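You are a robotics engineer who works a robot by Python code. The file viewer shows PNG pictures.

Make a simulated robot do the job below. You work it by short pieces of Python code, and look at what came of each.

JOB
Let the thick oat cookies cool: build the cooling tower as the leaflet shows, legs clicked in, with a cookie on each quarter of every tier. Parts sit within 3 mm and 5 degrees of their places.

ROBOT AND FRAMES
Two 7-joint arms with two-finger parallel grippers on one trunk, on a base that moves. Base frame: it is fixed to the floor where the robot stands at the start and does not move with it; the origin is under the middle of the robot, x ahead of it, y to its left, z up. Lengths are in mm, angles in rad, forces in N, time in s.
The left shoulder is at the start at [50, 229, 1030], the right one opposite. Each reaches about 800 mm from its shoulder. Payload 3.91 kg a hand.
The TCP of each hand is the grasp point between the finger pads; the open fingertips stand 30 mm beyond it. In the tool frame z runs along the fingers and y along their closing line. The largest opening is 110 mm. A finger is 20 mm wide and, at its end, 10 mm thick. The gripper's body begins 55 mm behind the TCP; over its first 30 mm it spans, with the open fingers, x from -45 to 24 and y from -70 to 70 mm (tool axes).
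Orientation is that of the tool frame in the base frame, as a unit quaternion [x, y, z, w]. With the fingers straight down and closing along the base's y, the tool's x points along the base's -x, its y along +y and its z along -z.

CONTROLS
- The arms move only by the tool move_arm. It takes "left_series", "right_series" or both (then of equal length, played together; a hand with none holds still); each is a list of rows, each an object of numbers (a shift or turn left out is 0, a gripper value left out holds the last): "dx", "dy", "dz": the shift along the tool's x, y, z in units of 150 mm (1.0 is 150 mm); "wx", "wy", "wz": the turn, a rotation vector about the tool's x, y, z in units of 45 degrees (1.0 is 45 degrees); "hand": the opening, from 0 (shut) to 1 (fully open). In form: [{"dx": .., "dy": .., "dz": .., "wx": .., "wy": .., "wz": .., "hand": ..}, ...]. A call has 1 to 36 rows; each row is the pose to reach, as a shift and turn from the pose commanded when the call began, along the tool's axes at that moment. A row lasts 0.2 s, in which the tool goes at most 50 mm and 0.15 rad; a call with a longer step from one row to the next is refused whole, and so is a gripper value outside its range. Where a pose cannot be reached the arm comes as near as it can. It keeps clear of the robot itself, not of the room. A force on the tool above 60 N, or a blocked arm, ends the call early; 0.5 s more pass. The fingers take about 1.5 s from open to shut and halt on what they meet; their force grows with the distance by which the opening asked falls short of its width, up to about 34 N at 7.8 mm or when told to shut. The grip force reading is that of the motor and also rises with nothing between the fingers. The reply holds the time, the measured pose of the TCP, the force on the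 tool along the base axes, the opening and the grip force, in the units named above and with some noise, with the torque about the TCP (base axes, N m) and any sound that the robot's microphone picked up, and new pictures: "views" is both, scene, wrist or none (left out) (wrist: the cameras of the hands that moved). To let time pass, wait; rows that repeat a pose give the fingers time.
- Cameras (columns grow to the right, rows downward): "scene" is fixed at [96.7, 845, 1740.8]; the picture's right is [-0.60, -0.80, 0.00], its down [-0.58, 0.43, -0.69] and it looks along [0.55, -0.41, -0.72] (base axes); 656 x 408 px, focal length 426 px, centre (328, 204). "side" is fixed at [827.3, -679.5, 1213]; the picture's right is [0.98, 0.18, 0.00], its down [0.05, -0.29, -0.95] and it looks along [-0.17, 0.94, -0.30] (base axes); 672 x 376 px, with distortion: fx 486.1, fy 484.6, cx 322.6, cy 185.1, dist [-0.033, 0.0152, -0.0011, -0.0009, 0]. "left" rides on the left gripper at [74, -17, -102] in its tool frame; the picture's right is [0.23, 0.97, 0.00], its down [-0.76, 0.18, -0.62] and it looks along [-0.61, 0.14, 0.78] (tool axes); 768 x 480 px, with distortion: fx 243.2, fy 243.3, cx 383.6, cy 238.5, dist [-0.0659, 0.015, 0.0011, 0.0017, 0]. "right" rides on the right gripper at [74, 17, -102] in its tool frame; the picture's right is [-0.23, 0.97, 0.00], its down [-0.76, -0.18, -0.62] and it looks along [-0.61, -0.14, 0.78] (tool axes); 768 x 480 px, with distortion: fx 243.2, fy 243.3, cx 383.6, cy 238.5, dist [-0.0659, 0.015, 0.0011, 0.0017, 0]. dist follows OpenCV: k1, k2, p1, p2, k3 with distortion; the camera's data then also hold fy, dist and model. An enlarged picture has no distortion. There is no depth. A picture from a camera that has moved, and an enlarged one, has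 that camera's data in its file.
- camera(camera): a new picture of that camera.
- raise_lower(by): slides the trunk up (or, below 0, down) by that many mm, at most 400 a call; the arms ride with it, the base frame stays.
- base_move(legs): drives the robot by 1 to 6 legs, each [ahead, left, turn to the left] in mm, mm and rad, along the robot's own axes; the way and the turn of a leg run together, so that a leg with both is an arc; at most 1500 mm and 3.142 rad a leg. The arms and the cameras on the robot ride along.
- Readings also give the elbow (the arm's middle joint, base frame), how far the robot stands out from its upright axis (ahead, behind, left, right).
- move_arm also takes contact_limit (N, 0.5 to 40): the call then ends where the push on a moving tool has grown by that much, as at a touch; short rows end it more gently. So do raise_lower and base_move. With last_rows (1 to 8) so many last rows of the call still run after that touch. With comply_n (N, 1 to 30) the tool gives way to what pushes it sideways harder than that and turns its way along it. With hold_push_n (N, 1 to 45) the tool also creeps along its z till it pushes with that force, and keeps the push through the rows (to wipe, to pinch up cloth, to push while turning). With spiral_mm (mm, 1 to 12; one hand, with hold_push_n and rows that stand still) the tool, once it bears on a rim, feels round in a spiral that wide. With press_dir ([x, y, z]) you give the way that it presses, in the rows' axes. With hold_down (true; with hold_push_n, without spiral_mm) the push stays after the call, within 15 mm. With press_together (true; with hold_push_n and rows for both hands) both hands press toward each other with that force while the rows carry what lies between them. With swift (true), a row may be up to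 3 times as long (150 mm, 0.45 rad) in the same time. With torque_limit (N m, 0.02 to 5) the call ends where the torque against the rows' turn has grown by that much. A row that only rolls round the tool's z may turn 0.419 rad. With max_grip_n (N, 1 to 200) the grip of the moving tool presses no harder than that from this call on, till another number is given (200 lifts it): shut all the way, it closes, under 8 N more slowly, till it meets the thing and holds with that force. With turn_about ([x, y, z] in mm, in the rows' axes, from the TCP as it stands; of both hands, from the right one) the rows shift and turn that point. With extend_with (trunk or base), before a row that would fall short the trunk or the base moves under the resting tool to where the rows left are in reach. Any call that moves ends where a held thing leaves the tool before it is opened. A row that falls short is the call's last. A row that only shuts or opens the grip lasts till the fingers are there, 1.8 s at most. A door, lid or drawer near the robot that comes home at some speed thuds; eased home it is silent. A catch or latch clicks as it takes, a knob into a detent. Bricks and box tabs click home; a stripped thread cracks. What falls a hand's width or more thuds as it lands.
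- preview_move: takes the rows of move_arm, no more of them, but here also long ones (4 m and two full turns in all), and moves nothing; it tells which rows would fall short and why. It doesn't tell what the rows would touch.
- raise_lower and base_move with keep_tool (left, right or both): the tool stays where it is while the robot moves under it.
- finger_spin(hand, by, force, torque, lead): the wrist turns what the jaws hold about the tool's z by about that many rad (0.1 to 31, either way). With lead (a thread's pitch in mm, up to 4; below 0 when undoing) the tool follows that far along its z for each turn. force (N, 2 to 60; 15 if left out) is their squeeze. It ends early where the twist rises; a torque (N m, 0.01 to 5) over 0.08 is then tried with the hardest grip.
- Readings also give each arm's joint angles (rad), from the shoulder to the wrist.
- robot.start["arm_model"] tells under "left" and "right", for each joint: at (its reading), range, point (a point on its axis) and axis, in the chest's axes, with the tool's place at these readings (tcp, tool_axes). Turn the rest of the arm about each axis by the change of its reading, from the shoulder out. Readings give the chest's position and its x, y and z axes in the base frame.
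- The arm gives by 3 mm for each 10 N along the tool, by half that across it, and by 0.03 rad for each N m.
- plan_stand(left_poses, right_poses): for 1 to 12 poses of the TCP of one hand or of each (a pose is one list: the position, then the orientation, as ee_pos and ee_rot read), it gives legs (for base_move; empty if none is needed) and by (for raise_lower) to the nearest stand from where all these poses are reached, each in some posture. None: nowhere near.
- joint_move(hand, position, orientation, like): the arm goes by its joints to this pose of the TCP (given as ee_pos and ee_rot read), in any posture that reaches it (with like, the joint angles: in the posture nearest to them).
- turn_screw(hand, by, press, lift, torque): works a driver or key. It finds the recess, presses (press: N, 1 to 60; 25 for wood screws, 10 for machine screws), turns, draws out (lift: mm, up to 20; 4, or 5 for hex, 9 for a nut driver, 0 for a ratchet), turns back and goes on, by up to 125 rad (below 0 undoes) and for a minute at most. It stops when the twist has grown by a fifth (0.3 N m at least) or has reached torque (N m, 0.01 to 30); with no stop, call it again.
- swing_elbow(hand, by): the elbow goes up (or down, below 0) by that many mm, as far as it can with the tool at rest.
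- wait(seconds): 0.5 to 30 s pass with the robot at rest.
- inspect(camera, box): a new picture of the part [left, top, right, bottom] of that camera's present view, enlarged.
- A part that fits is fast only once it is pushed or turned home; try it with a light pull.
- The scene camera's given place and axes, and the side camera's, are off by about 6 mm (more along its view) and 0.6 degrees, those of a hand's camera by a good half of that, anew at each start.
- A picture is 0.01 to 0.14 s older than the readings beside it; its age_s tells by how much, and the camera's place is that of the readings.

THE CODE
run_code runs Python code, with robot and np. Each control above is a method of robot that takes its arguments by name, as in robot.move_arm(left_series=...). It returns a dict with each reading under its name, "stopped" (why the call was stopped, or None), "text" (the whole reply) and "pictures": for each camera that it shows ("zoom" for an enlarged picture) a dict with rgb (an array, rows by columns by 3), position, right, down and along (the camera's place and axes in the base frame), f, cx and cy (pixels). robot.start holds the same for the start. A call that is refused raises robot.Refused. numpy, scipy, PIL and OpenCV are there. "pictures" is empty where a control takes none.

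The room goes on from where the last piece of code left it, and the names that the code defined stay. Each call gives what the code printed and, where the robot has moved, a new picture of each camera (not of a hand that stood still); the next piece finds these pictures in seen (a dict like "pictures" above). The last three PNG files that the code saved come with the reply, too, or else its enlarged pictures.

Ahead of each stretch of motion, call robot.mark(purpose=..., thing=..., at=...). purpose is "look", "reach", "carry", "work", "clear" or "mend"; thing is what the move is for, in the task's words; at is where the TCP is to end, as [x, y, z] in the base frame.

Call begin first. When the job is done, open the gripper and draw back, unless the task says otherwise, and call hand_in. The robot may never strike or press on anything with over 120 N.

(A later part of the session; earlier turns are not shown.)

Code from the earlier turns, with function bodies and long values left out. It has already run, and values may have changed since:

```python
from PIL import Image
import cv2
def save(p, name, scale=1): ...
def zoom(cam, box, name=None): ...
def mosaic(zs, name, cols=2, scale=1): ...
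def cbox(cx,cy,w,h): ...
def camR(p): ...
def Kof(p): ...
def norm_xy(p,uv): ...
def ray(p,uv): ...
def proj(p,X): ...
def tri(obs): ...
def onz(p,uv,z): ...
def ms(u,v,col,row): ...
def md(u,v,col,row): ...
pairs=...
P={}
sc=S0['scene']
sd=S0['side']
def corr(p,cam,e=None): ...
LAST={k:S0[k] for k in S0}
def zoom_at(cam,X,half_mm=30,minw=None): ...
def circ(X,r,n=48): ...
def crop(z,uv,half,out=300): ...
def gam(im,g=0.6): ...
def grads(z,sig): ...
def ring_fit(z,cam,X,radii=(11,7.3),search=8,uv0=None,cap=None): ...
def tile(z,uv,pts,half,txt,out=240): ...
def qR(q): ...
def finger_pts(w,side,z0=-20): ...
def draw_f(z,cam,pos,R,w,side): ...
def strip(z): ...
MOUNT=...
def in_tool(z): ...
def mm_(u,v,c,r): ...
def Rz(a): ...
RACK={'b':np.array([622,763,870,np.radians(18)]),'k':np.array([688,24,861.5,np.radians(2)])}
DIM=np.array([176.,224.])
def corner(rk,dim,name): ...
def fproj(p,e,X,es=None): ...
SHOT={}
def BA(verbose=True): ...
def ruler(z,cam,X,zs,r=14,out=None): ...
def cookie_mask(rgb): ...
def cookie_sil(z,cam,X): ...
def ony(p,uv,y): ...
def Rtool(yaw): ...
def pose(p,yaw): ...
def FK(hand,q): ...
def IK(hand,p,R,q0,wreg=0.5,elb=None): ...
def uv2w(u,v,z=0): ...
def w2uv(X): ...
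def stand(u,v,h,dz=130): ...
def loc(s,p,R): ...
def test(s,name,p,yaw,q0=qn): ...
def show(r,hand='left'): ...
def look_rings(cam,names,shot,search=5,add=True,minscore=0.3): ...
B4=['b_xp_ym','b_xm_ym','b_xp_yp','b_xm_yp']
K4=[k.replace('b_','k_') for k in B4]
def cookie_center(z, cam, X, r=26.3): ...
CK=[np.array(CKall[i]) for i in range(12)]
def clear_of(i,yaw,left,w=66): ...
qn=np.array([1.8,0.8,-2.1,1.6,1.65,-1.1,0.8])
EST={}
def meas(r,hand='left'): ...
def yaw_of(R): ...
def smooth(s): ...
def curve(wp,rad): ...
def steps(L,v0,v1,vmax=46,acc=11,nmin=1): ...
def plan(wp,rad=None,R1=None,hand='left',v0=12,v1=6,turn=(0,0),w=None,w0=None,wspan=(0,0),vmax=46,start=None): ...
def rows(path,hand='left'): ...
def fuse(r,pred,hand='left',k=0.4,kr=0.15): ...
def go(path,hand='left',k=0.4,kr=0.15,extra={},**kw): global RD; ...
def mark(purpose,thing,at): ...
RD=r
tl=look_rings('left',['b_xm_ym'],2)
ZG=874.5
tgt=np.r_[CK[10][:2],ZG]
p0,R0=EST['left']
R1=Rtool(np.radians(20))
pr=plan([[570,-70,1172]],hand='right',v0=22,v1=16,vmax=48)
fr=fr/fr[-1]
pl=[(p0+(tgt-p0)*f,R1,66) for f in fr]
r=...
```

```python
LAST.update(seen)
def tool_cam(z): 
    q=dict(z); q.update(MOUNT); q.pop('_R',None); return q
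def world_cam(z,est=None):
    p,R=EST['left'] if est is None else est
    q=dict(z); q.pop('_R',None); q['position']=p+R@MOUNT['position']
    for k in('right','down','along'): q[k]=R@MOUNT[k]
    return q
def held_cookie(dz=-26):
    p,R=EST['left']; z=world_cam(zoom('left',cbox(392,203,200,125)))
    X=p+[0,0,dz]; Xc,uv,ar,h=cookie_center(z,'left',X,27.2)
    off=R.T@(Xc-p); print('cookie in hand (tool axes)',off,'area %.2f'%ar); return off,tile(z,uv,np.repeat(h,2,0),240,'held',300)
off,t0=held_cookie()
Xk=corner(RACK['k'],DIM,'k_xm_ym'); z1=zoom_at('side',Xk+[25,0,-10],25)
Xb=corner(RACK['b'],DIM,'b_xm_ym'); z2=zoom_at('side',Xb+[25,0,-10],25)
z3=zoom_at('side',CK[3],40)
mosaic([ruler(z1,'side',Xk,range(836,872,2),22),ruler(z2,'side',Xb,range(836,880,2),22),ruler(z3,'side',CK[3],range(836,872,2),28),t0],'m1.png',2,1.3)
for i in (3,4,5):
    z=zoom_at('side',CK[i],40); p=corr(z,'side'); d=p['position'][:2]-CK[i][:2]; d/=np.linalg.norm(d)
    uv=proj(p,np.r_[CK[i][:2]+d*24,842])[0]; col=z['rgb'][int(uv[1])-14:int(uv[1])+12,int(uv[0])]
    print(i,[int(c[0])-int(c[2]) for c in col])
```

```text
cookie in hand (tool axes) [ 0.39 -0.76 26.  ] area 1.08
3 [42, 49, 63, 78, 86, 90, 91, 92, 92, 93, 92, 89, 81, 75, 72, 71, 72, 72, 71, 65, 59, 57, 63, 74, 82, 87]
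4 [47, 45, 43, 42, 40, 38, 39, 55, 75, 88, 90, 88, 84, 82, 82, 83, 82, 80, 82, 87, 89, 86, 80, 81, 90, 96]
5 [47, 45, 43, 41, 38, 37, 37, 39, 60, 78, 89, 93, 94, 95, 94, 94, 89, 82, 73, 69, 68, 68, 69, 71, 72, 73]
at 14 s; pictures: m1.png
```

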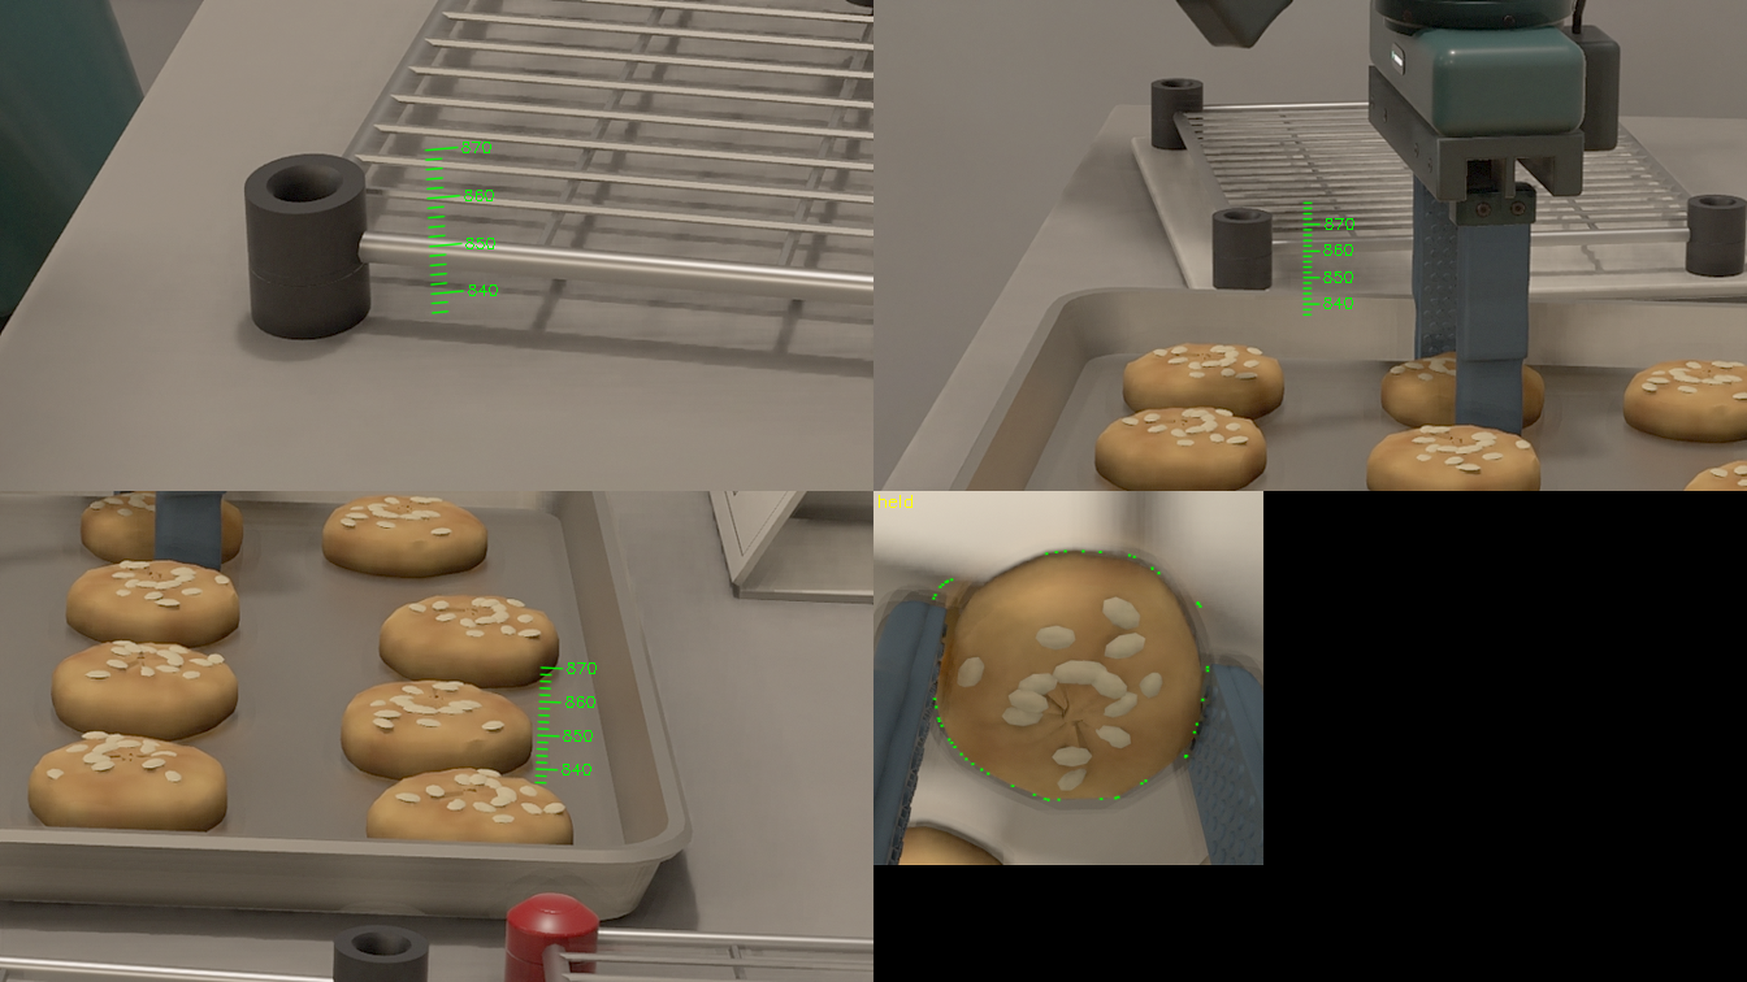

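```python
def spot(sx,sy,rk=None):
    rk=RACK['b'] if rk is None else rk
    return (rk[:3]+Rz(rk[3])@np.array([sx*44,sy*56,0]))[:2]
def carry_cookie(xy,zplace,zover,yaw=None,off=np.zeros(3),lift=None,via=None,rad=None):
    p0,R0=EST['left']; R1=R0 if yaw is None else Rtool(yaw)
    t=np.r_[xy-(R1@np.r_[off[:2],0])[:2],zplace]
    wp=[np.r_[p0[:2],zover if lift is None else lift]]+(via or [])+[np.r_[t[:2],zover],t]
    path=plan(wp,rad or [(45,70)]+[70]*len(via or [])+[(70,32)],R1,v0=9,v1=3,turn=(35,30))
    pv=robot.preview_move(left_series=rows(path))['text']; print(len(path),pv)
    assert 'every row' in pv
    mark('carry','cookie',t)
    return go(path)
r=carry_cookie(spot(1,1),898.5,950,yaw=np.radians(25),off=np.array([0.2,-0.3,0]))
LAST.update(r['pictures'])
z=zoom_at('side',EST['left'][0]-[0,0,28],30); save(z,'m1.png',1.5)
```

```text
14 every row is in reach
t 17.5 stop None pos [650.8, 829.5, 898.9] rot [-0.216, 0.976, -0.001, 0.0] F [0.2, -0.2, 0.0] Tq [-0.02, 0.0, 0.03] w 53.1 g 6.3
   q [1.662, 1.401, -2.026, 1.325, 1.682, -1.22, 0.33] elbow [368.2, 779.9, 1188.6] chest [254.3, 250.1, 1191.3]
   >> ["left joints allow a turn about the tool's z of: [3.316, -2.618]"]
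   err vs plan [0.18 0.66 0.4 ] deg [-0.11 -0.02 -0.04]
at 18 s; pictures: scene, left, side, m1.png
```

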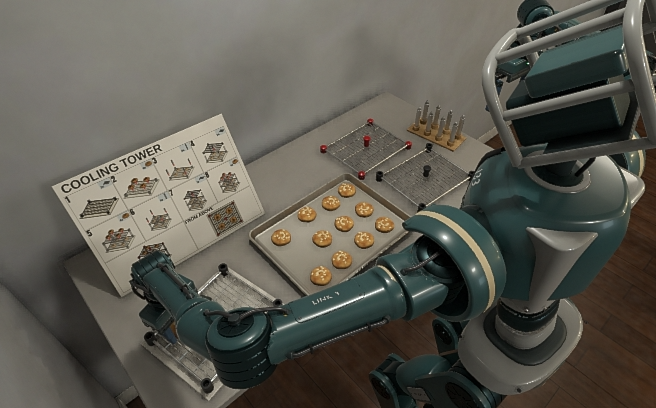

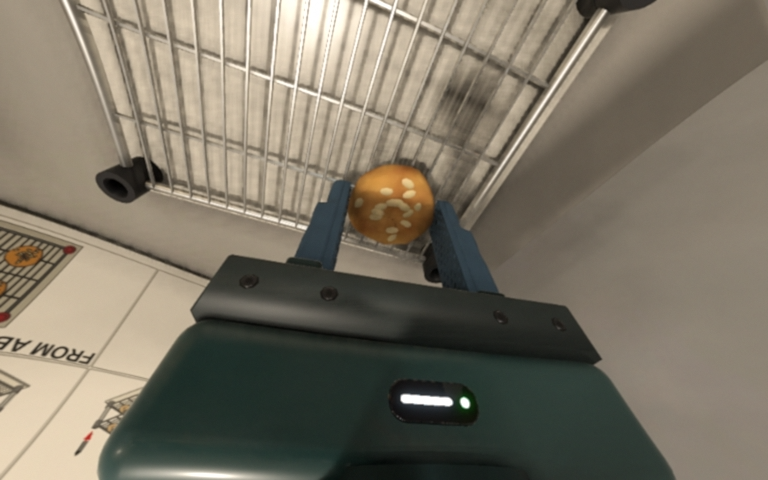

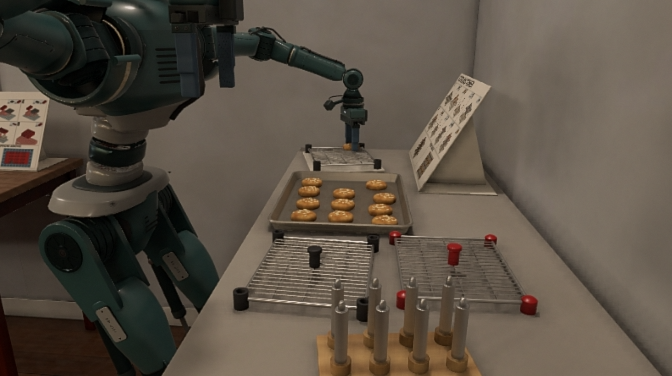

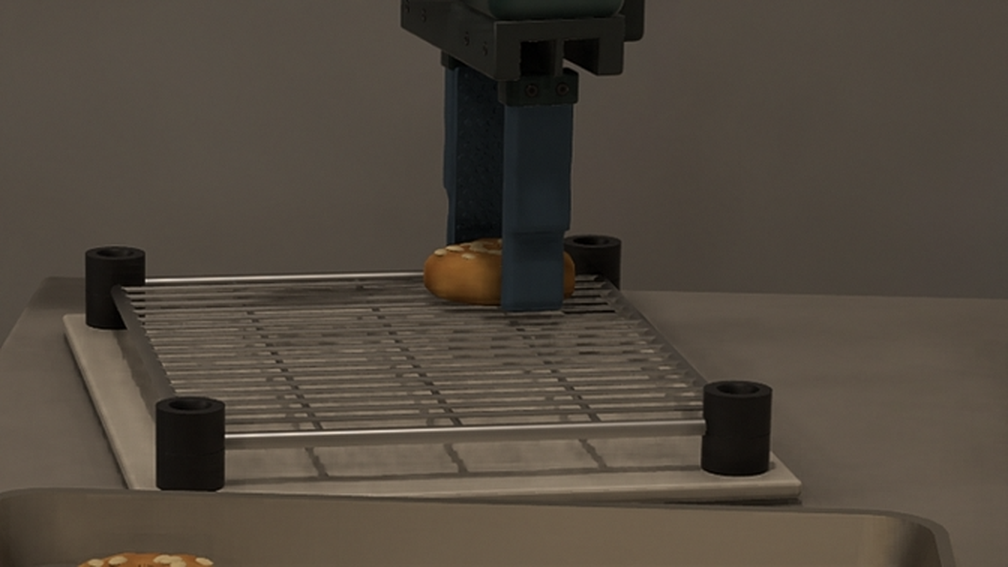

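```python
LAST.update(seen)
tl=look_rings('left',['b_xp_ym'],3)
Xc=EST['left'][0]-[0,0,26]; za=zoom_at('side',Xc,30)
def release(w,up,thing,n=None):
    p0,R0=EST['left']; t=p0+[0,0,up]
    path=[(p0,R0,w)]+plan([t],v0=10,v1=22,w=w)
    mark('clear',thing,t); return go(path)
r=release(66,36,'cookie'); 
zb=zoom_at('side',Xc,30)
uv=proj(corr(za,'side'),Xc)[0]
a,_=crop(za,uv,80,640);b,_=crop(zb,uv,80,640); mosaic([gam(a),gam(b)],'m1.png')
u,v=(uv+[-28,0]).astype(int)
ta=za['rgb'][v-18:v+14,u-16:u+14].astype(np.float32); res=cv2.matchTemplate(zb['rgb'][v-28:v+24,u-26:u+24].astype(np.float32),ta,cv2.TM_CCOEFF_NORMED); print(np.array(cv2.minMaxLoc(res)[3])-10, 'px/mm',za['f']/np.dot(Xc-za['position'],za['along']))
```

```text
left b_xp_ym offset on plane [-3.03  1.52] scale 1.006 score 0.81
t 18.9 stop None pos [651.2, 828.0, 936.7] rot [-0.216, 0.976, -0.001, 0.001] F [0.0, -1.6, -0.1] Tq [-0.01, 0.02, 0.01] w 66.3 g 0.1
   q [1.726, 1.438, -1.969, 1.367, 1.644, -1.335, 0.347] elbow [360.3, 784.0, 1196.1] chest [254.2, 249.9, 1191.3]
   >> ["left joints allow a turn about the tool's z of: [3.316, -2.618]"]
   err vs plan [ 0.51 -1.11  2.04] deg [-0.07 -0.13 -0.04]
[0 7] px/mm 1.8818727388965806
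at 19 s; pictures: scene, left, side, m1.png
```

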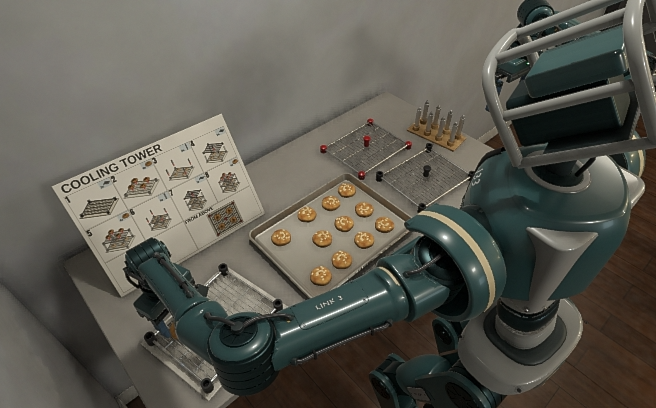

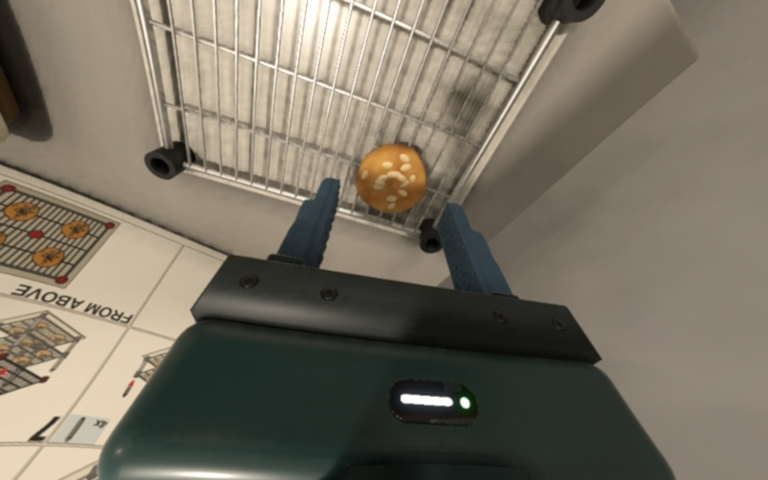

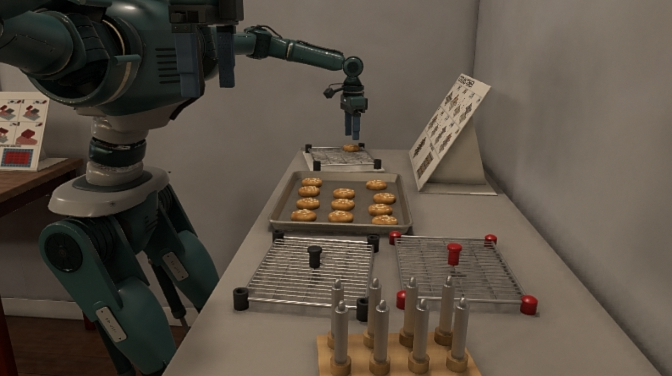

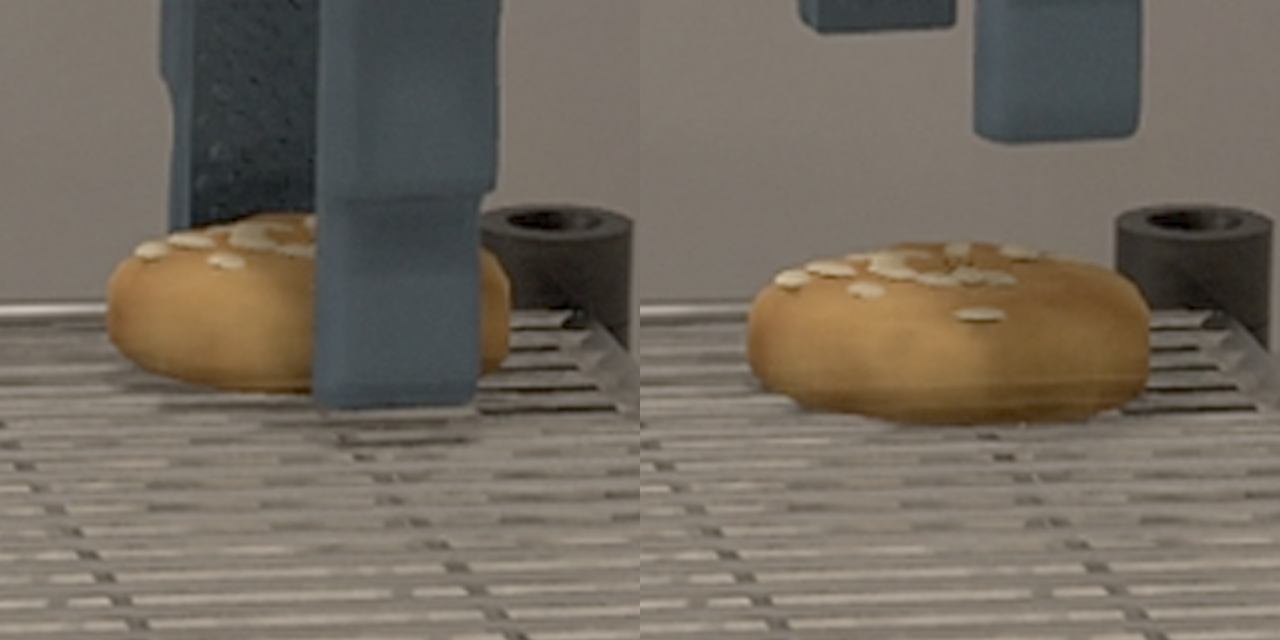

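```python
LAST.update(seen)
print(LAST['left']['position'],RD['left_ee_pos'],world_cam(LAST['left'])['position'])
tl=look_rings('left',['b_xp_ym'],4)+look_rings('right',K4,2)
BA(); print(SHOT)
X=np.r_[spot(1,1),870]; z=zoom_at('left',X,45); Xc,uv,ar,h=cookie_center(z,'left',X,27); print('placed',(Xc-X)[:2],ar)
mosaic(tl,'m1.png',5)
```

```text
[ 591.6  781.  1039. ] [651.2, 828.0, 936.7] [ 591.09  781.77 1037.47]
left b_xp_ym offset on plane [ 2.03 -0.67] scale 1.005 score 0.80
right k_xp_ym offset on plane [-0.51 -1.74] scale 1.000 score 0.71
right k_xm_ym offset on plane [-0.46 -1.47] scale 1.000 score 0.66
right k_xp_yp offset on plane [ 2.98 -4.22] scale 0.998 score 0.08
right k_xm_yp offset on plane [-0.12 -1.7 ] scale 1.004 score 0.75
scene [-2.19  2.2  -0.91] [0.21 0.3  0.04] sd [1.26 0.99 0.85]
side [1.74 0.06 0.25] [ 0.16  0.23 -0.09] sd [1.45 0.83 1.55]
left [-4.42 -1.23 -2.93] [ 0.07 -0.31  0.28] sd [0.34 0.33 0.41]
right [-2.28 -2.06  1.42] [-0.05  0.1   0.01] sd [0.79 0.81 0.64]
b [626.05 761.82 873.06] 17.89669472086536 sd [0.53 0.47 0.54]
k [690.5   19.89 865.14] 1.5185305125478274 sd [0.71 0.68 0.55]
dim [176.03 224.01] cost 22.582155238057705 180
{('left', 0): array([ 0.68,  0.18,  0.73,  0.  , -0.  , -0.  ]), ('right', 0): array([-0.05, -0.33,  0.15, -0.  , -0.  , -0.  ]), ('left', 1): array([-0.04, -0.15,  0.56, -0.  ,  0.  ,  0.  ]), ('right', 1): array([-0.16, -0.2 , -0.34, -0.  ,  0.  , -0.  ]), ('left', 2): array([ 0.02,  0.01,  0.01,  0.  , -0.  , -0.  ]), ('left', 3): array([ 0.77, -0.12,  1.2 , -0.  , -0.  ,  0.  ]), ('left', 4): array([-0.72,  0.22, -0.84,  0.  ,  0.  , -0.  ]), ('right', 2): array([ 0.11,  0.43,  0.08,  0.  , -0.  ,  0.  ])}
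placed [2.11 0.34] 1.0236831510326982
at 19 s; pictures: m1.png
```

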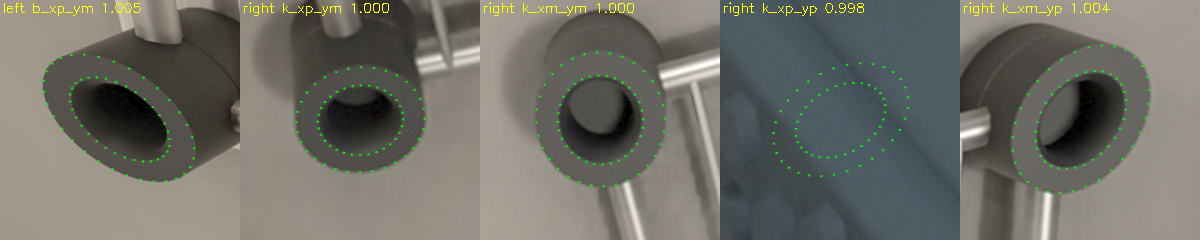

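```python
ZG=875.0
def reach_cookie(i,yaw,w=66,zover=935,via=None,shift=(0,0),rad=None):
    p0,R0=EST['left']; t=np.r_[CK[i][:2]+shift,ZG]; R1=Rtool(np.radians(yaw))
    wp=(via or [])+[np.r_[t[:2],zover],t]
    path=plan(wp,rad or [70]*len(via or [])+[(70,27)],R1,v0=16,v1=3,turn=(0,40),w=w)
    pv=robot.preview_move(left_series=rows(path))['text']; print(len(path),pv); assert 'every row' in pv
    mark('reach','cookie',t)
    r=go(path+[(t,R1,0)],max_grip_n=6); 
    return r
def ok_cookie(r): return (not r['stopped']) and 50<r['left_width']<57 and np.linalg.norm(r['left_wrist_force'])<4
r=reach_cookie(9,25)
off,t0=held_cookie()
Image.fromarray(t0).save('m1.png')
assert ok_cookie(r) and np.abs(off[:2]).max()<3
r=carry_cookie(spot(1,-1),896.0,950,off=off*[.7,0,0])
```

```text
13 every row is in reach
t 22.9 stop None pos [752.1, 508.1, 874.7] rot [-0.216, 0.976, 0.0, 0.0] F [0.2, 0.5, -0.1] Tq [0.01, 0.01, 0.02] w 52.8 g 4.9
   q [1.607, 0.757, -2.026, 1.527, 1.618, -1.141, 1.185] elbow [540.0, 679.0, 1189.1] chest [253.6, 248.4, 1189.4]
   >> ["left joints allow a turn about the tool's z of: [4.189, -1.745]"]
   err vs plan [-1.8  -0.36 -0.3 ] deg [ 0.    0.   -0.04]
cookie in hand (tool axes) [-1.35 -0.98 26.  ] area 1.02
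12 every row is in reach
t 25.7 stop None pos [684.5, 722.0, 896.6] rot [-0.215, 0.977, 0.001, 0.0] F [0.6, 0.1, 0.7] Tq [0.01, 0.05, -0.01] w 52.4 g 4.2
   q [1.669, 1.276, -2.044, 1.543, 1.611, -1.192, 0.682] elbow [406.5, 770.3, 1194.5] chest [253.4, 249.9, 1194.5]
   >> ["left joints allow a turn about the tool's z of: [3.665, -2.269]"]
   err vs plan [0.23 0.35 0.6 ] deg [ 0.11  0.02 -0.17]
at 26 s; pictures: scene, left, side, m1.png
```

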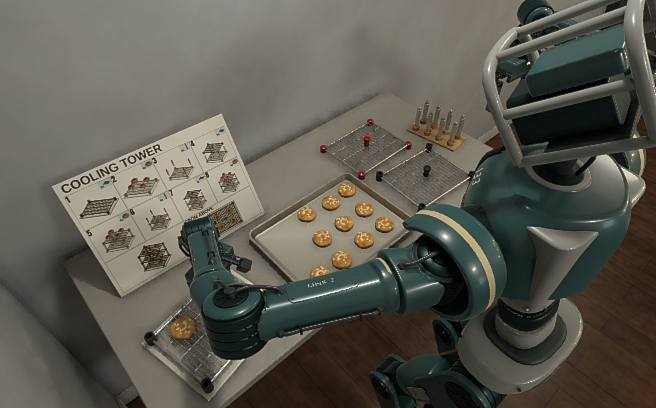

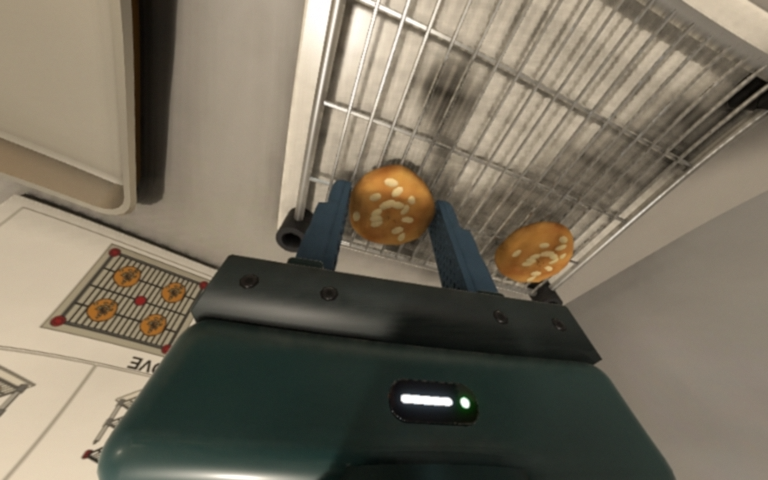

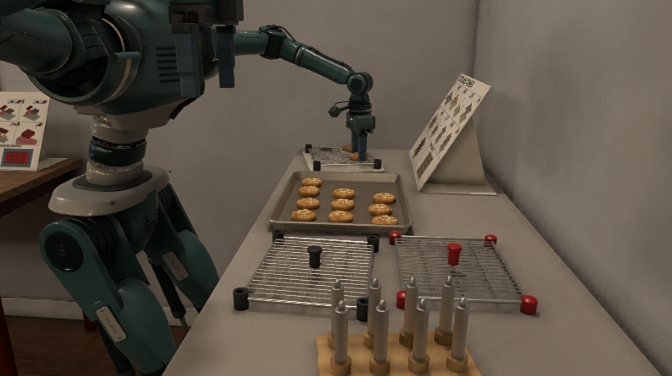

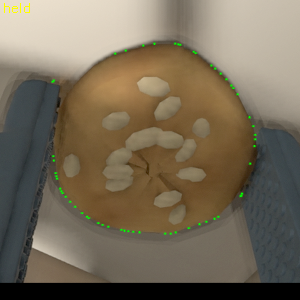

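```python
def release(w,up,thing):
    p0,R0=EST['left']; t=p0+[0,0,up]
    path=[(p0,R0,w)]+plan([t],v0=10,v1=14,w=w)
    mark('clear',thing,t); return go(path,k=0.2)
def check_cookie(cam,xy,zc):
    X=np.r_[xy,zc]; z=zoom_at(cam,X,45); Xc,uv,ar,h=cookie_center(z,cam,X,27); print(cam,'cookie off its spot by',(Xc-X)[:2],'area %.2f'%ar)
check_cookie('scene',spot(1,1),869.5)
r=release(64,32,'cookie')
r=reach_cookie(11,45,w=64)
off,t0=held_cookie(); Image.fromarray(t0).save('m1.png')
check_cookie('scene',spot(1,1),869.5)
assert ok_cookie(r) and np.abs(off[:2]).max()<3
r=carry_cookie(spot(-1,1),895.8,950,off=off*[.7,0,0])
```

```text
scene cookie off its spot by [0.86 0.45] area 1.02
t 27.2 stop None pos [685.2, 722.3, 926.5] rot [-0.215, 0.977, 0.0, -0.001] F [0.0, 0.5, -0.3] Tq [0.04, -0.01, 0.06] w 63.5 g 0.1
   q [1.723, 1.306, -2.004, 1.574, 1.609, -1.286, 0.684] elbow [400.7, 772.8, 1201.3] chest [253.5, 250.0, 1194.4]
   >> ["left joints allow a turn about the tool's z of: [3.665, -2.269]"]
   err vs plan [ 0.84  0.51 -1.74] deg [-0.04  0.11 -0.15]
11 every row is in reach
t 31.3 stop None pos [590.8, 496.7, 875.1] rot [-0.384, 0.923, 0.0, -0.001] F [1.0, 0.5, 0.0] Tq [0.01, -0.01, 0.03] w 52.7 g 6.8
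   q [1.6, 1.063, -2.091, 2.187, 1.285, -1.166, 1.962] elbow [468.6, 740.2, 1188.6] chest [253.7, 250.3, 1192.9]
   >> ["left joints allow a turn about the tool's z of: [5.061, -1.047]"]
   err vs plan [1.22 0.58 0.1 ] deg [-0.04  0.11  0.18]
cookie in hand (tool axes) [ 1.5   1.02 26.  ] area 1.04
scene cookie off its spot by [0.79 0.58] area 1.01
14 every row is in reach
t 34.5 stop None pos [567.2, 801.1, 896.5] rot [-0.384, 0.923, 0.001, -0.001] F [0.6, -0.1, -0.6] Tq [-0.03, 0.03, -0.03] w 52.8 g 6.7
   q [1.651, 1.691, -1.97, 1.707, 1.515, -1.258, 0.81] elbow [284.0, 787.4, 1180.9] chest [253.0, 248.2, 1188.9]
   >> ["left joints allow a turn about the tool's z of: [3.665, -2.094]"]
   err vs plan [-0.51 -1.23  0.7 ] deg [0.07 0.13 0.15]
at 34 s; pictures: scene, left, side, m1.png
```

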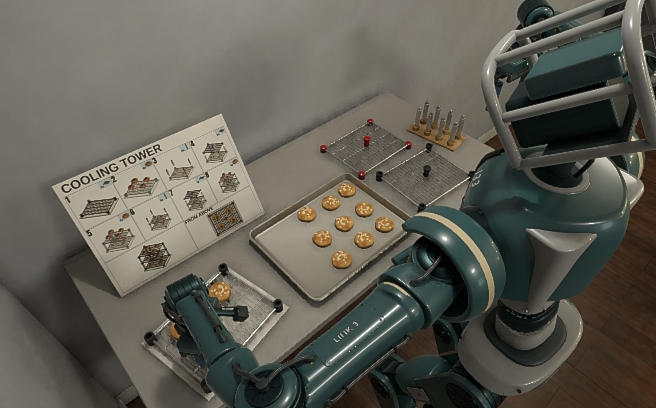

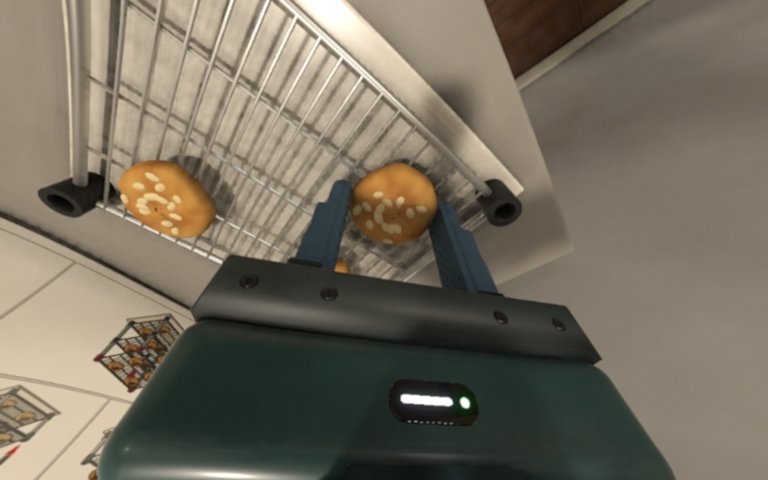

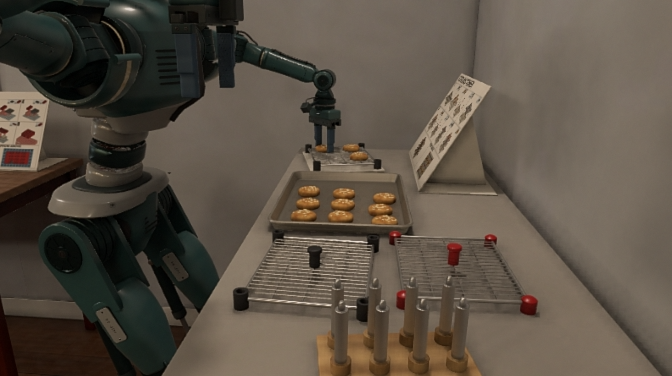

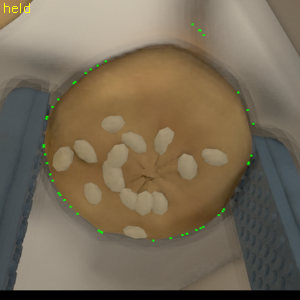

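```python
LAST.update(seen)
tl=look_rings('left',['b_xp_ym','b_xm_yp'],5)
check_cookie('scene',spot(1,-1),869.5)
r=release(64,32,'cookie')
LAST['left']=robot.camera(camera='left')['pictures']['left']
tl+=look_rings('left',['b_xp_ym','b_xm_yp'],6)
r=reach_cookie(7,35,w=66)
off,t0=held_cookie(); mosaic(tl+[t0],'m1.png',5)
assert ok_cookie(r) and np.abs(off[:2]).max()<3
r=carry_cookie(spot(-1,-1),895.6,950,yaw=np.radians(20),off=off*[.6,0,0])
BA()
```

```text
left b_xp_ym offset on plane [-1.69  0.65] scale 1.003 score 0.83
left b_xm_yp offset on plane [ 0.86 -0.98] scale 0.997 score 0.65
scene cookie off its spot by [ 1.62 -2.35] area 0.94
t 35.9 stop None pos [568.6, 801.9, 929.6] rot [-0.384, 0.923, 0.0, -0.001] F [-0.1, 0.2, 0.3] Tq [-0.03, -0.03, 0.01] w 63.5 g 0.2
   q [1.679, 1.719, -1.888, 1.737, 1.518, -1.368, 0.81] elbow [274.1, 787.7, 1181.1] chest [253.0, 248.2, 1188.9]
   >> ["left joints allow a turn about the tool's z of: [3.665, -2.094]"]
   err vs plan [1.1  0.06 1.52] deg [-0.05  0.07  0.13]
left b_xp_ym offset on plane [-1.68 -0.69] scale 1.013 score 0.81
left b_xm_yp offset on plane [-0.54 -1.65] scale 1.012 score 0.56
14 every row is in reach
t 40.2 stop None pos [683.6, 420.7, 875.0] rot [-0.301, 0.954, 0.001, 0.0] F [-0.7, 0.0, 1.5] Tq [0.01, 0.0, 0.01] w 52.9 g 5.0
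   q [1.524, 0.712, -1.909, 1.827, 1.433, -1.227, 1.754] elbow [549.1, 669.0, 1167.5] chest [253.0, 249.7, 1187.2]
   >> ["left joints allow a turn about the tool's z of: [4.712, -1.222]"]
   err vs plan [ 0.23 -0.84  0.  ] deg [0.11 0.03 0.02]
cookie in hand (tool axes) [-0.86  0.09 26.  ] area 1.03
13 every row is in reach
t 43.3 stop None pos [601.8, 695.4, 895.9] rot [-0.171, 0.985, -0.001, 0.001] F [-0.4, 0.1, 0.7] Tq [0.03, -0.02, 0.0] w 52.9 g 4.3
   q [1.552, 1.531, -1.904, 1.915, 1.449, -1.239, 0.745] elbow [330.5, 789.9, 1184.0] chest [252.1, 248.7, 1192.2]
   >> ["left joints allow a turn about the tool's z of: [3.665, -2.094]"]
   err vs plan [0.9  0.57 0.3 ] deg [-0.09 -0.13 -0.3 ]
scene [-2.28  2.3  -0.69] [0.22 0.31 0.03] sd [1.19 0.98 0.77]
side [ 1.88  0.06 -0.27] [ 0.14  0.23 -0.08] sd [1.35 0.83 1.5 ]
left [-4.28 -1.21 -2.97] [ 0.06 -0.36  0.27] sd [0.32 0.33 0.4 ]
right [-2.53 -2.07  1.63] [-0.06  0.1   0.  ] sd [0.78 0.8  0.62]
b [626.17 761.58 872.71] 17.899917023732616 sd [0.42 0.41 0.5 ]
k [690.62  19.54 864.97] 1.516843879849355 sd [0.7  0.63 0.54]
dim [176.05 224.01] cost 26.22517516234173 200
at 43 s; pictures: scene, left, side, m1.png
```

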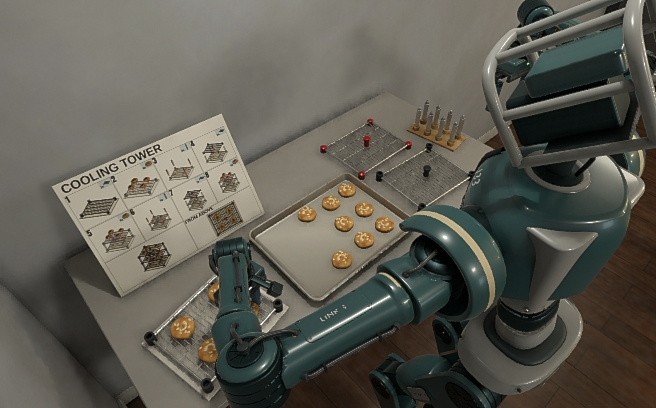

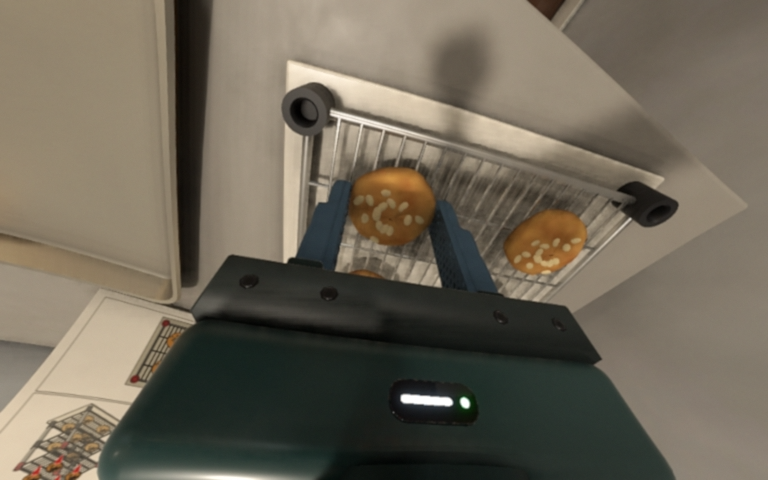

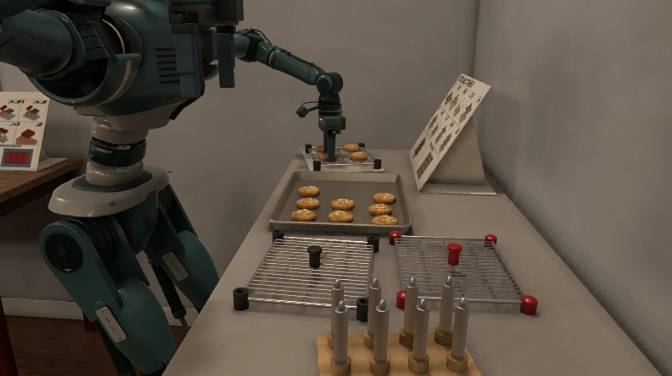

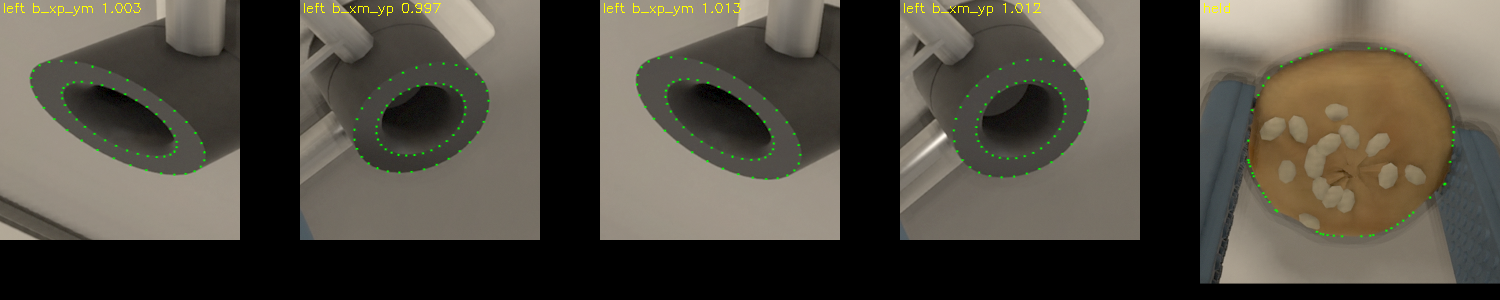

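```python
LAST.update(seen)
tl=look_rings('left',['b_xm_ym','b_xm_yp'],7)
BA(False)
sdc=corr(sd,'side');scc=corr(sc,'scene')
for uv in [(167,177),(172,195),(183,215),(195,233),(208,255),(218,278)]:
    print(uv,[ (ony(sdc,uv,y)-[253,249,0]).round() for y in (249,249+120,249+200)])
print('pelvis',[ (onz(scc,uv,880)-[253,249,0]).round() for uv in [(462,335),(475,365),(520,392),(582,335)]])
print('thigh/knee',[ (onz(scc,uv,z)-[253,249,0]).round() for uv,z in [((408,385),780),((370,378),450),((432,320),450)]])
for k,o in pairs.items():
    P[k]=tri([(corr(o[0][0],'scene'),o[0][1]),(corr(o[1][0],'side'),o[1][1])])[0]
LEG={}
for row in 'ab':
    for i in range(4): LEG[f'{row}{i}']=P[f'leg_{row}0']+(P[f'leg_{row}3']-P[f'leg_{row}0'])*i/3
print(LEG,P['redknob'],P['blkknob'])
z=zoom('side',[20,150,260,376]); z2=zoom('scene',[350,290,600,408]); mosaic([z,z2],'m1.png',2,1.2)
```

```text
left b_xm_ym offset on plane [-0.9   0.93] scale 1.003 score 0.83
left b_xm_yp offset on plane [-0.72 -0.38] scale 1.010 score 0.73
(167, 177) [array([ 68.,  -0., 921.]), array([  2., 120., 883.]), array([-42., 200., 858.])]
(172, 195) [array([ 76.,   0., 880.]), array([ 11., 120., 837.]), array([-32., 200., 809.])]
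(183, 215) [array([ 97.,   0., 835.]), array([ 36., 120., 787.]), array([ -6., 200., 754.])]
(195, 233) [array([122.,   0., 795.]), array([ 64., 120., 740.]), array([ 24., 200., 704.])]
(208, 255) [array([149.,   0., 743.]), array([ 94., 120., 683.]), array([ 57., 200., 642.])]
(218, 278) [array([169.,   0., 688.]), array([116., 120., 620.]), array([ 81., 200., 575.])]
pelvis [array([ 13., 104., 880.]), array([-47., 134., 880.]), array([-135.,  106.,  880.]), array([-143., -104.,  880.])]
thigh/knee [array([ 26., 235., 780.]), array([173., 187., 450.]), array([ 194., -105.,  450.])]
{'a0': array([ 886.65, -135.93,  936.76]), 'a1': array([ 842.84, -146.25,  936.84]), 'a2': array([ 799.03, -156.56,  936.93]), 'a3': array([ 755.23, -166.88,  937.02]), 'b0': array([ 898.69, -184.93,  937.02]), 'b1': array([ 854.74, -195.08,  937.02]), 'b2': array([ 810.8 , -205.24,  937.02]), 'b3': array([ 766.86, -215.39,  937.02])} [912.06  70.67 886.55] [690.83  19.93 887.12]
at 43 s; pictures: m1.png
```

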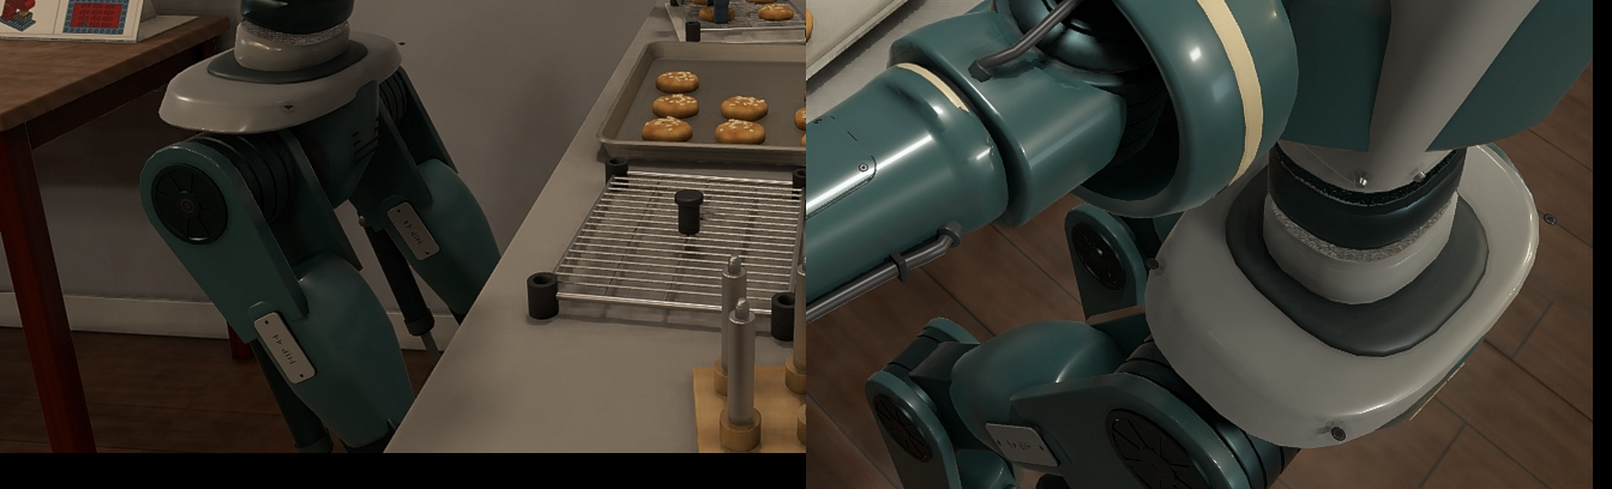

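```python
def cur_stand(r=None):
    r=RD if r is None else r
    ax=np.array(r['chest axes']); return dict(c=np.array(r['chest position'],float),h=float(np.arctan2(ax[1,0],ax[0,0])))
print(cur_stand(),RD['chest axes'],RD['robot x, y, heading'],RD['left_ee_rot'])
def mk(x,y,hd,z=1190): return dict(c=np.array([x,y,z],float),h=np.radians(hd))
ST=mk(262,252,0);G1=mk(290,50,-23);G2=mk(297,-5,-26)
for k in ('a3','a2','a1','b3'): test(G1,k,np.r_[LEG[k][:2],914],np.radians(-5),qn)
for k in ('b2','a0','b1','b0'): test(G2,k,np.r_[LEG[k][:2],914],np.radians(-5),qn)
for k in B4: test(ST,k,np.r_[corner(RACK['b'],DIM,k)[:2],925],np.radians(18),qn)
def leg_for(a,b):
    th=b['h']-a['h']; d=Rz(-a['h'])@(b['c']-a['c']); v=Rz(-th/2)@d/np.sinc(th/2/np.pi)
    return [float(v[0]),float(v[1]),float(th)]
def ride(p,a,b):  # where a point riding on the robot at stand a is at stand b
    q=b['c']+Rz(b['h']-a['h'])@(np.array(p)-a['c']); q[2]=p[2]; return q
print(leg_for(cur_stand(),G1),ride(np.r_[LEG['a3'][:2],985],G1,cur_stand()))
```

```text
{'c': array([ 252.1,  248.7, 1192.2]), 'h': -0.0030999900697239245} [[1.0, 0.0031, 0.0], [-0.0031, 1.0, 0.0], [0.0, 0.0, 1.0]] [250.5, 244.4, 0.003] [-0.171, 0.985, -0.001, 0.001]
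a3         d= 525 dir= -28 err=0.0 q=[ 1.64  0.03 -1.99  1.16  1.81 -1.22  1.38] margin=0.44 elbow=[ 708.  113. 1204.]
a2         d= 546 dir= -24 err=0.0 q=[ 1.61  0.04 -1.99  1.02  1.83 -1.25  1.23] margin=0.45 elbow=[ 710.  116. 1195.]
a1         d= 570 dir= -20 err=0.0 q=[ 1.57  0.03 -1.97  0.81  1.85 -1.29  1.06] margin=0.43 elbow=[ 707.  110. 1183.]
b3         d= 570 dir= -30 err=0.0 q=[ 1.57 -0.16 -1.96  0.81  1.85 -1.29  1.24] margin=0.24 elbow=[ 679.   61. 1182.]
b2         d= 532 dir= -20 err=0.0 q=[ 1.63  0.15 -2.    1.11  1.83 -1.22  1.27] margin=0.55 elbow=[ 732.   68. 1201.]
a0         d= 545 dir=  -9 err=0.0 q=[ 1.62  0.3  -2.01  1.02  1.84 -1.24  1.04] margin=0.56 elbow=[ 746.  113. 1196.]
b1         d= 557 dir= -16 err=0.0 q=[ 1.6   0.14 -1.99  0.93  1.85 -1.26  1.11] margin=0.54 elbow=[ 731.   65. 1190.]
b0         d= 584 dir= -13 err=0.0 q=[ 1.54  0.08 -1.96  0.66  1.87 -1.32  0.91] margin=0.49 elbow=[ 724.   50. 1174.]
b_xp_ym    d= 477 dir=  25 err=0.0 q=[ 1.8   1.09 -2.15  1.45  1.73 -1.22  0.62] margin=0.41 elbow=[ 469.  748. 1216.]
b_xm_ym    d= 303 dir=  29 err=0.0 q=[ 1.81  1.56 -2.09  2.2   1.41 -1.35  0.97] margin=0.31 elbow=[ 334.  791. 1185.]
b_xp_yp    d= 551 dir=  49 err=0.0 q=[ 1.74  1.3  -2.11  0.99  1.83 -1.28 -0.05] margin=0.45 elbow=[ 412.  775. 1196.]
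b_xm_yp    d= 410 dir=  61 err=0.0 q=[ 1.66  1.93 -1.86  1.77  1.5  -1.37  0.16] margin=0.63 elbow=[ 220.  778. 1176.]
[77.55525177358905, -188.27803676016563, -0.39832573788897185] [765.03 229.25 985.  ]
at 43 s; pictures: none, as the robot has not moved
```

```python
def drive(G,hand='left'):
    global RD
    a=cur_stand(); r=robot.base_move(legs=[leg_for(a,G)]); RD=r; show(r); b=cur_stand()
    print('   stand',b['c'],np.degrees(b['h']).round(2),'wanted',G['c'][:2],np.degrees(G['h']).round(1))
    p,R=EST['left']; fuse(r,(ride(p,a,b),Rz(b['h']-a['h'])@R),k=0.7,kr=0.4); return r
def swing_for(X,G,yaw,w,thing,at,via=None,rad=None):
    a=cur_stand(); t=ride(X,G,a); R1=Rtool(np.radians(yaw)-G['h']+a['h'])
    path=plan((via or [])+[t],rad or [60]*len(via or []),R1,v0=16,v1=12,w=w)
    pv=robot.preview_move(left_series=rows(path))['text']; print(len(path),pv); assert 'every row' in pv
    mark('reach',thing,at); return go(path,k=0.3)
r=release(64,34,'cookie')
p0=EST['left'][0]
r=swing_for(np.r_[LEG['a3'][:2],985],G1,-5,34,'leg',np.r_[LEG['a3'][:2],914],via=[p0+[30,-90,45]])
for s in [(1,1),(1,-1),(-1,1),(-1,-1)]: check_cookie('scene',spot(*s),869.5)
r=drive(G1)
```

```text
t 44.7 stop None pos [599.7, 692.9, 928.9] rot [-0.171, 0.985, -0.001, 0.001] F [0.0, -0.2, 0.3] Tq [-0.02, 0.01, 0.01] w 63.6 g 0.0
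   q [1.593, 1.562, -1.838, 1.951, 1.48, -1.344, 0.74] elbow [321.7, 788.3, 1186.9] chest [252.1, 248.8, 1192.1]
   >> ["left joints allow a turn about the tool's z of: [3.665, -2.269]"]
   err vs plan [-1.56 -2.16 -0.82] deg [-0.08 -0.11 -0.26]
14 every row is in reach
t 48.4 stop None pos [764.0, 229.6, 982.6] rot [-0.156, 0.988, 0.0, 0.001] F [-0.7, 0.3, -0.4] Tq [0.03, 0.02, -0.02] w 35.4 g 0.5
   q [1.651, 0.087, -1.752, 1.211, 1.707, -1.436, 1.419] elbow [613.3, 487.9, 1211.8] chest [252.7, 250.0, 1189.4]
   >> ["left joints allow a turn about the tool's z of: [4.363, -1.571]"]
   err vs plan [-1.03  0.25 -2.4 ] deg [ 0.02 -0.11  0.12]
scene cookie off its spot by [0.51 0.61] area 1.01
scene cookie off its spot by [ 0.49 -0.5 ] area 1.02
scene cookie off its spot by [-0.34  0.88] area 1.01
scene cookie off its spot by [ 0.13 -0.29] area 1.02
t 51.2 stop None pos [756.5, -163.9, 982.6] rot [0.039, 0.999, 0.0, 0.0] F [0.3, 0.2, -0.1] Tq [-0.02, 0.0, -0.01] w 35.9 g 0.0
   q [1.649, 0.086, -1.751, 1.21, 1.707, -1.438, 1.417] elbow [712.8, 131.3, 1210.8] chest [292.6, 48.1, 1190.2]
   stand [ 292.6   48.1 1190.2] 22.15 wanted [290.  50.] -23.0
   err vs plan [ -17.55 -387.47   -1.68] deg [ -0.     0.02 -44.64]
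at 51 s; pictures: scene, right, left, side, 203_zoom.png, 204_zoom.png, 205_zoom.png
```

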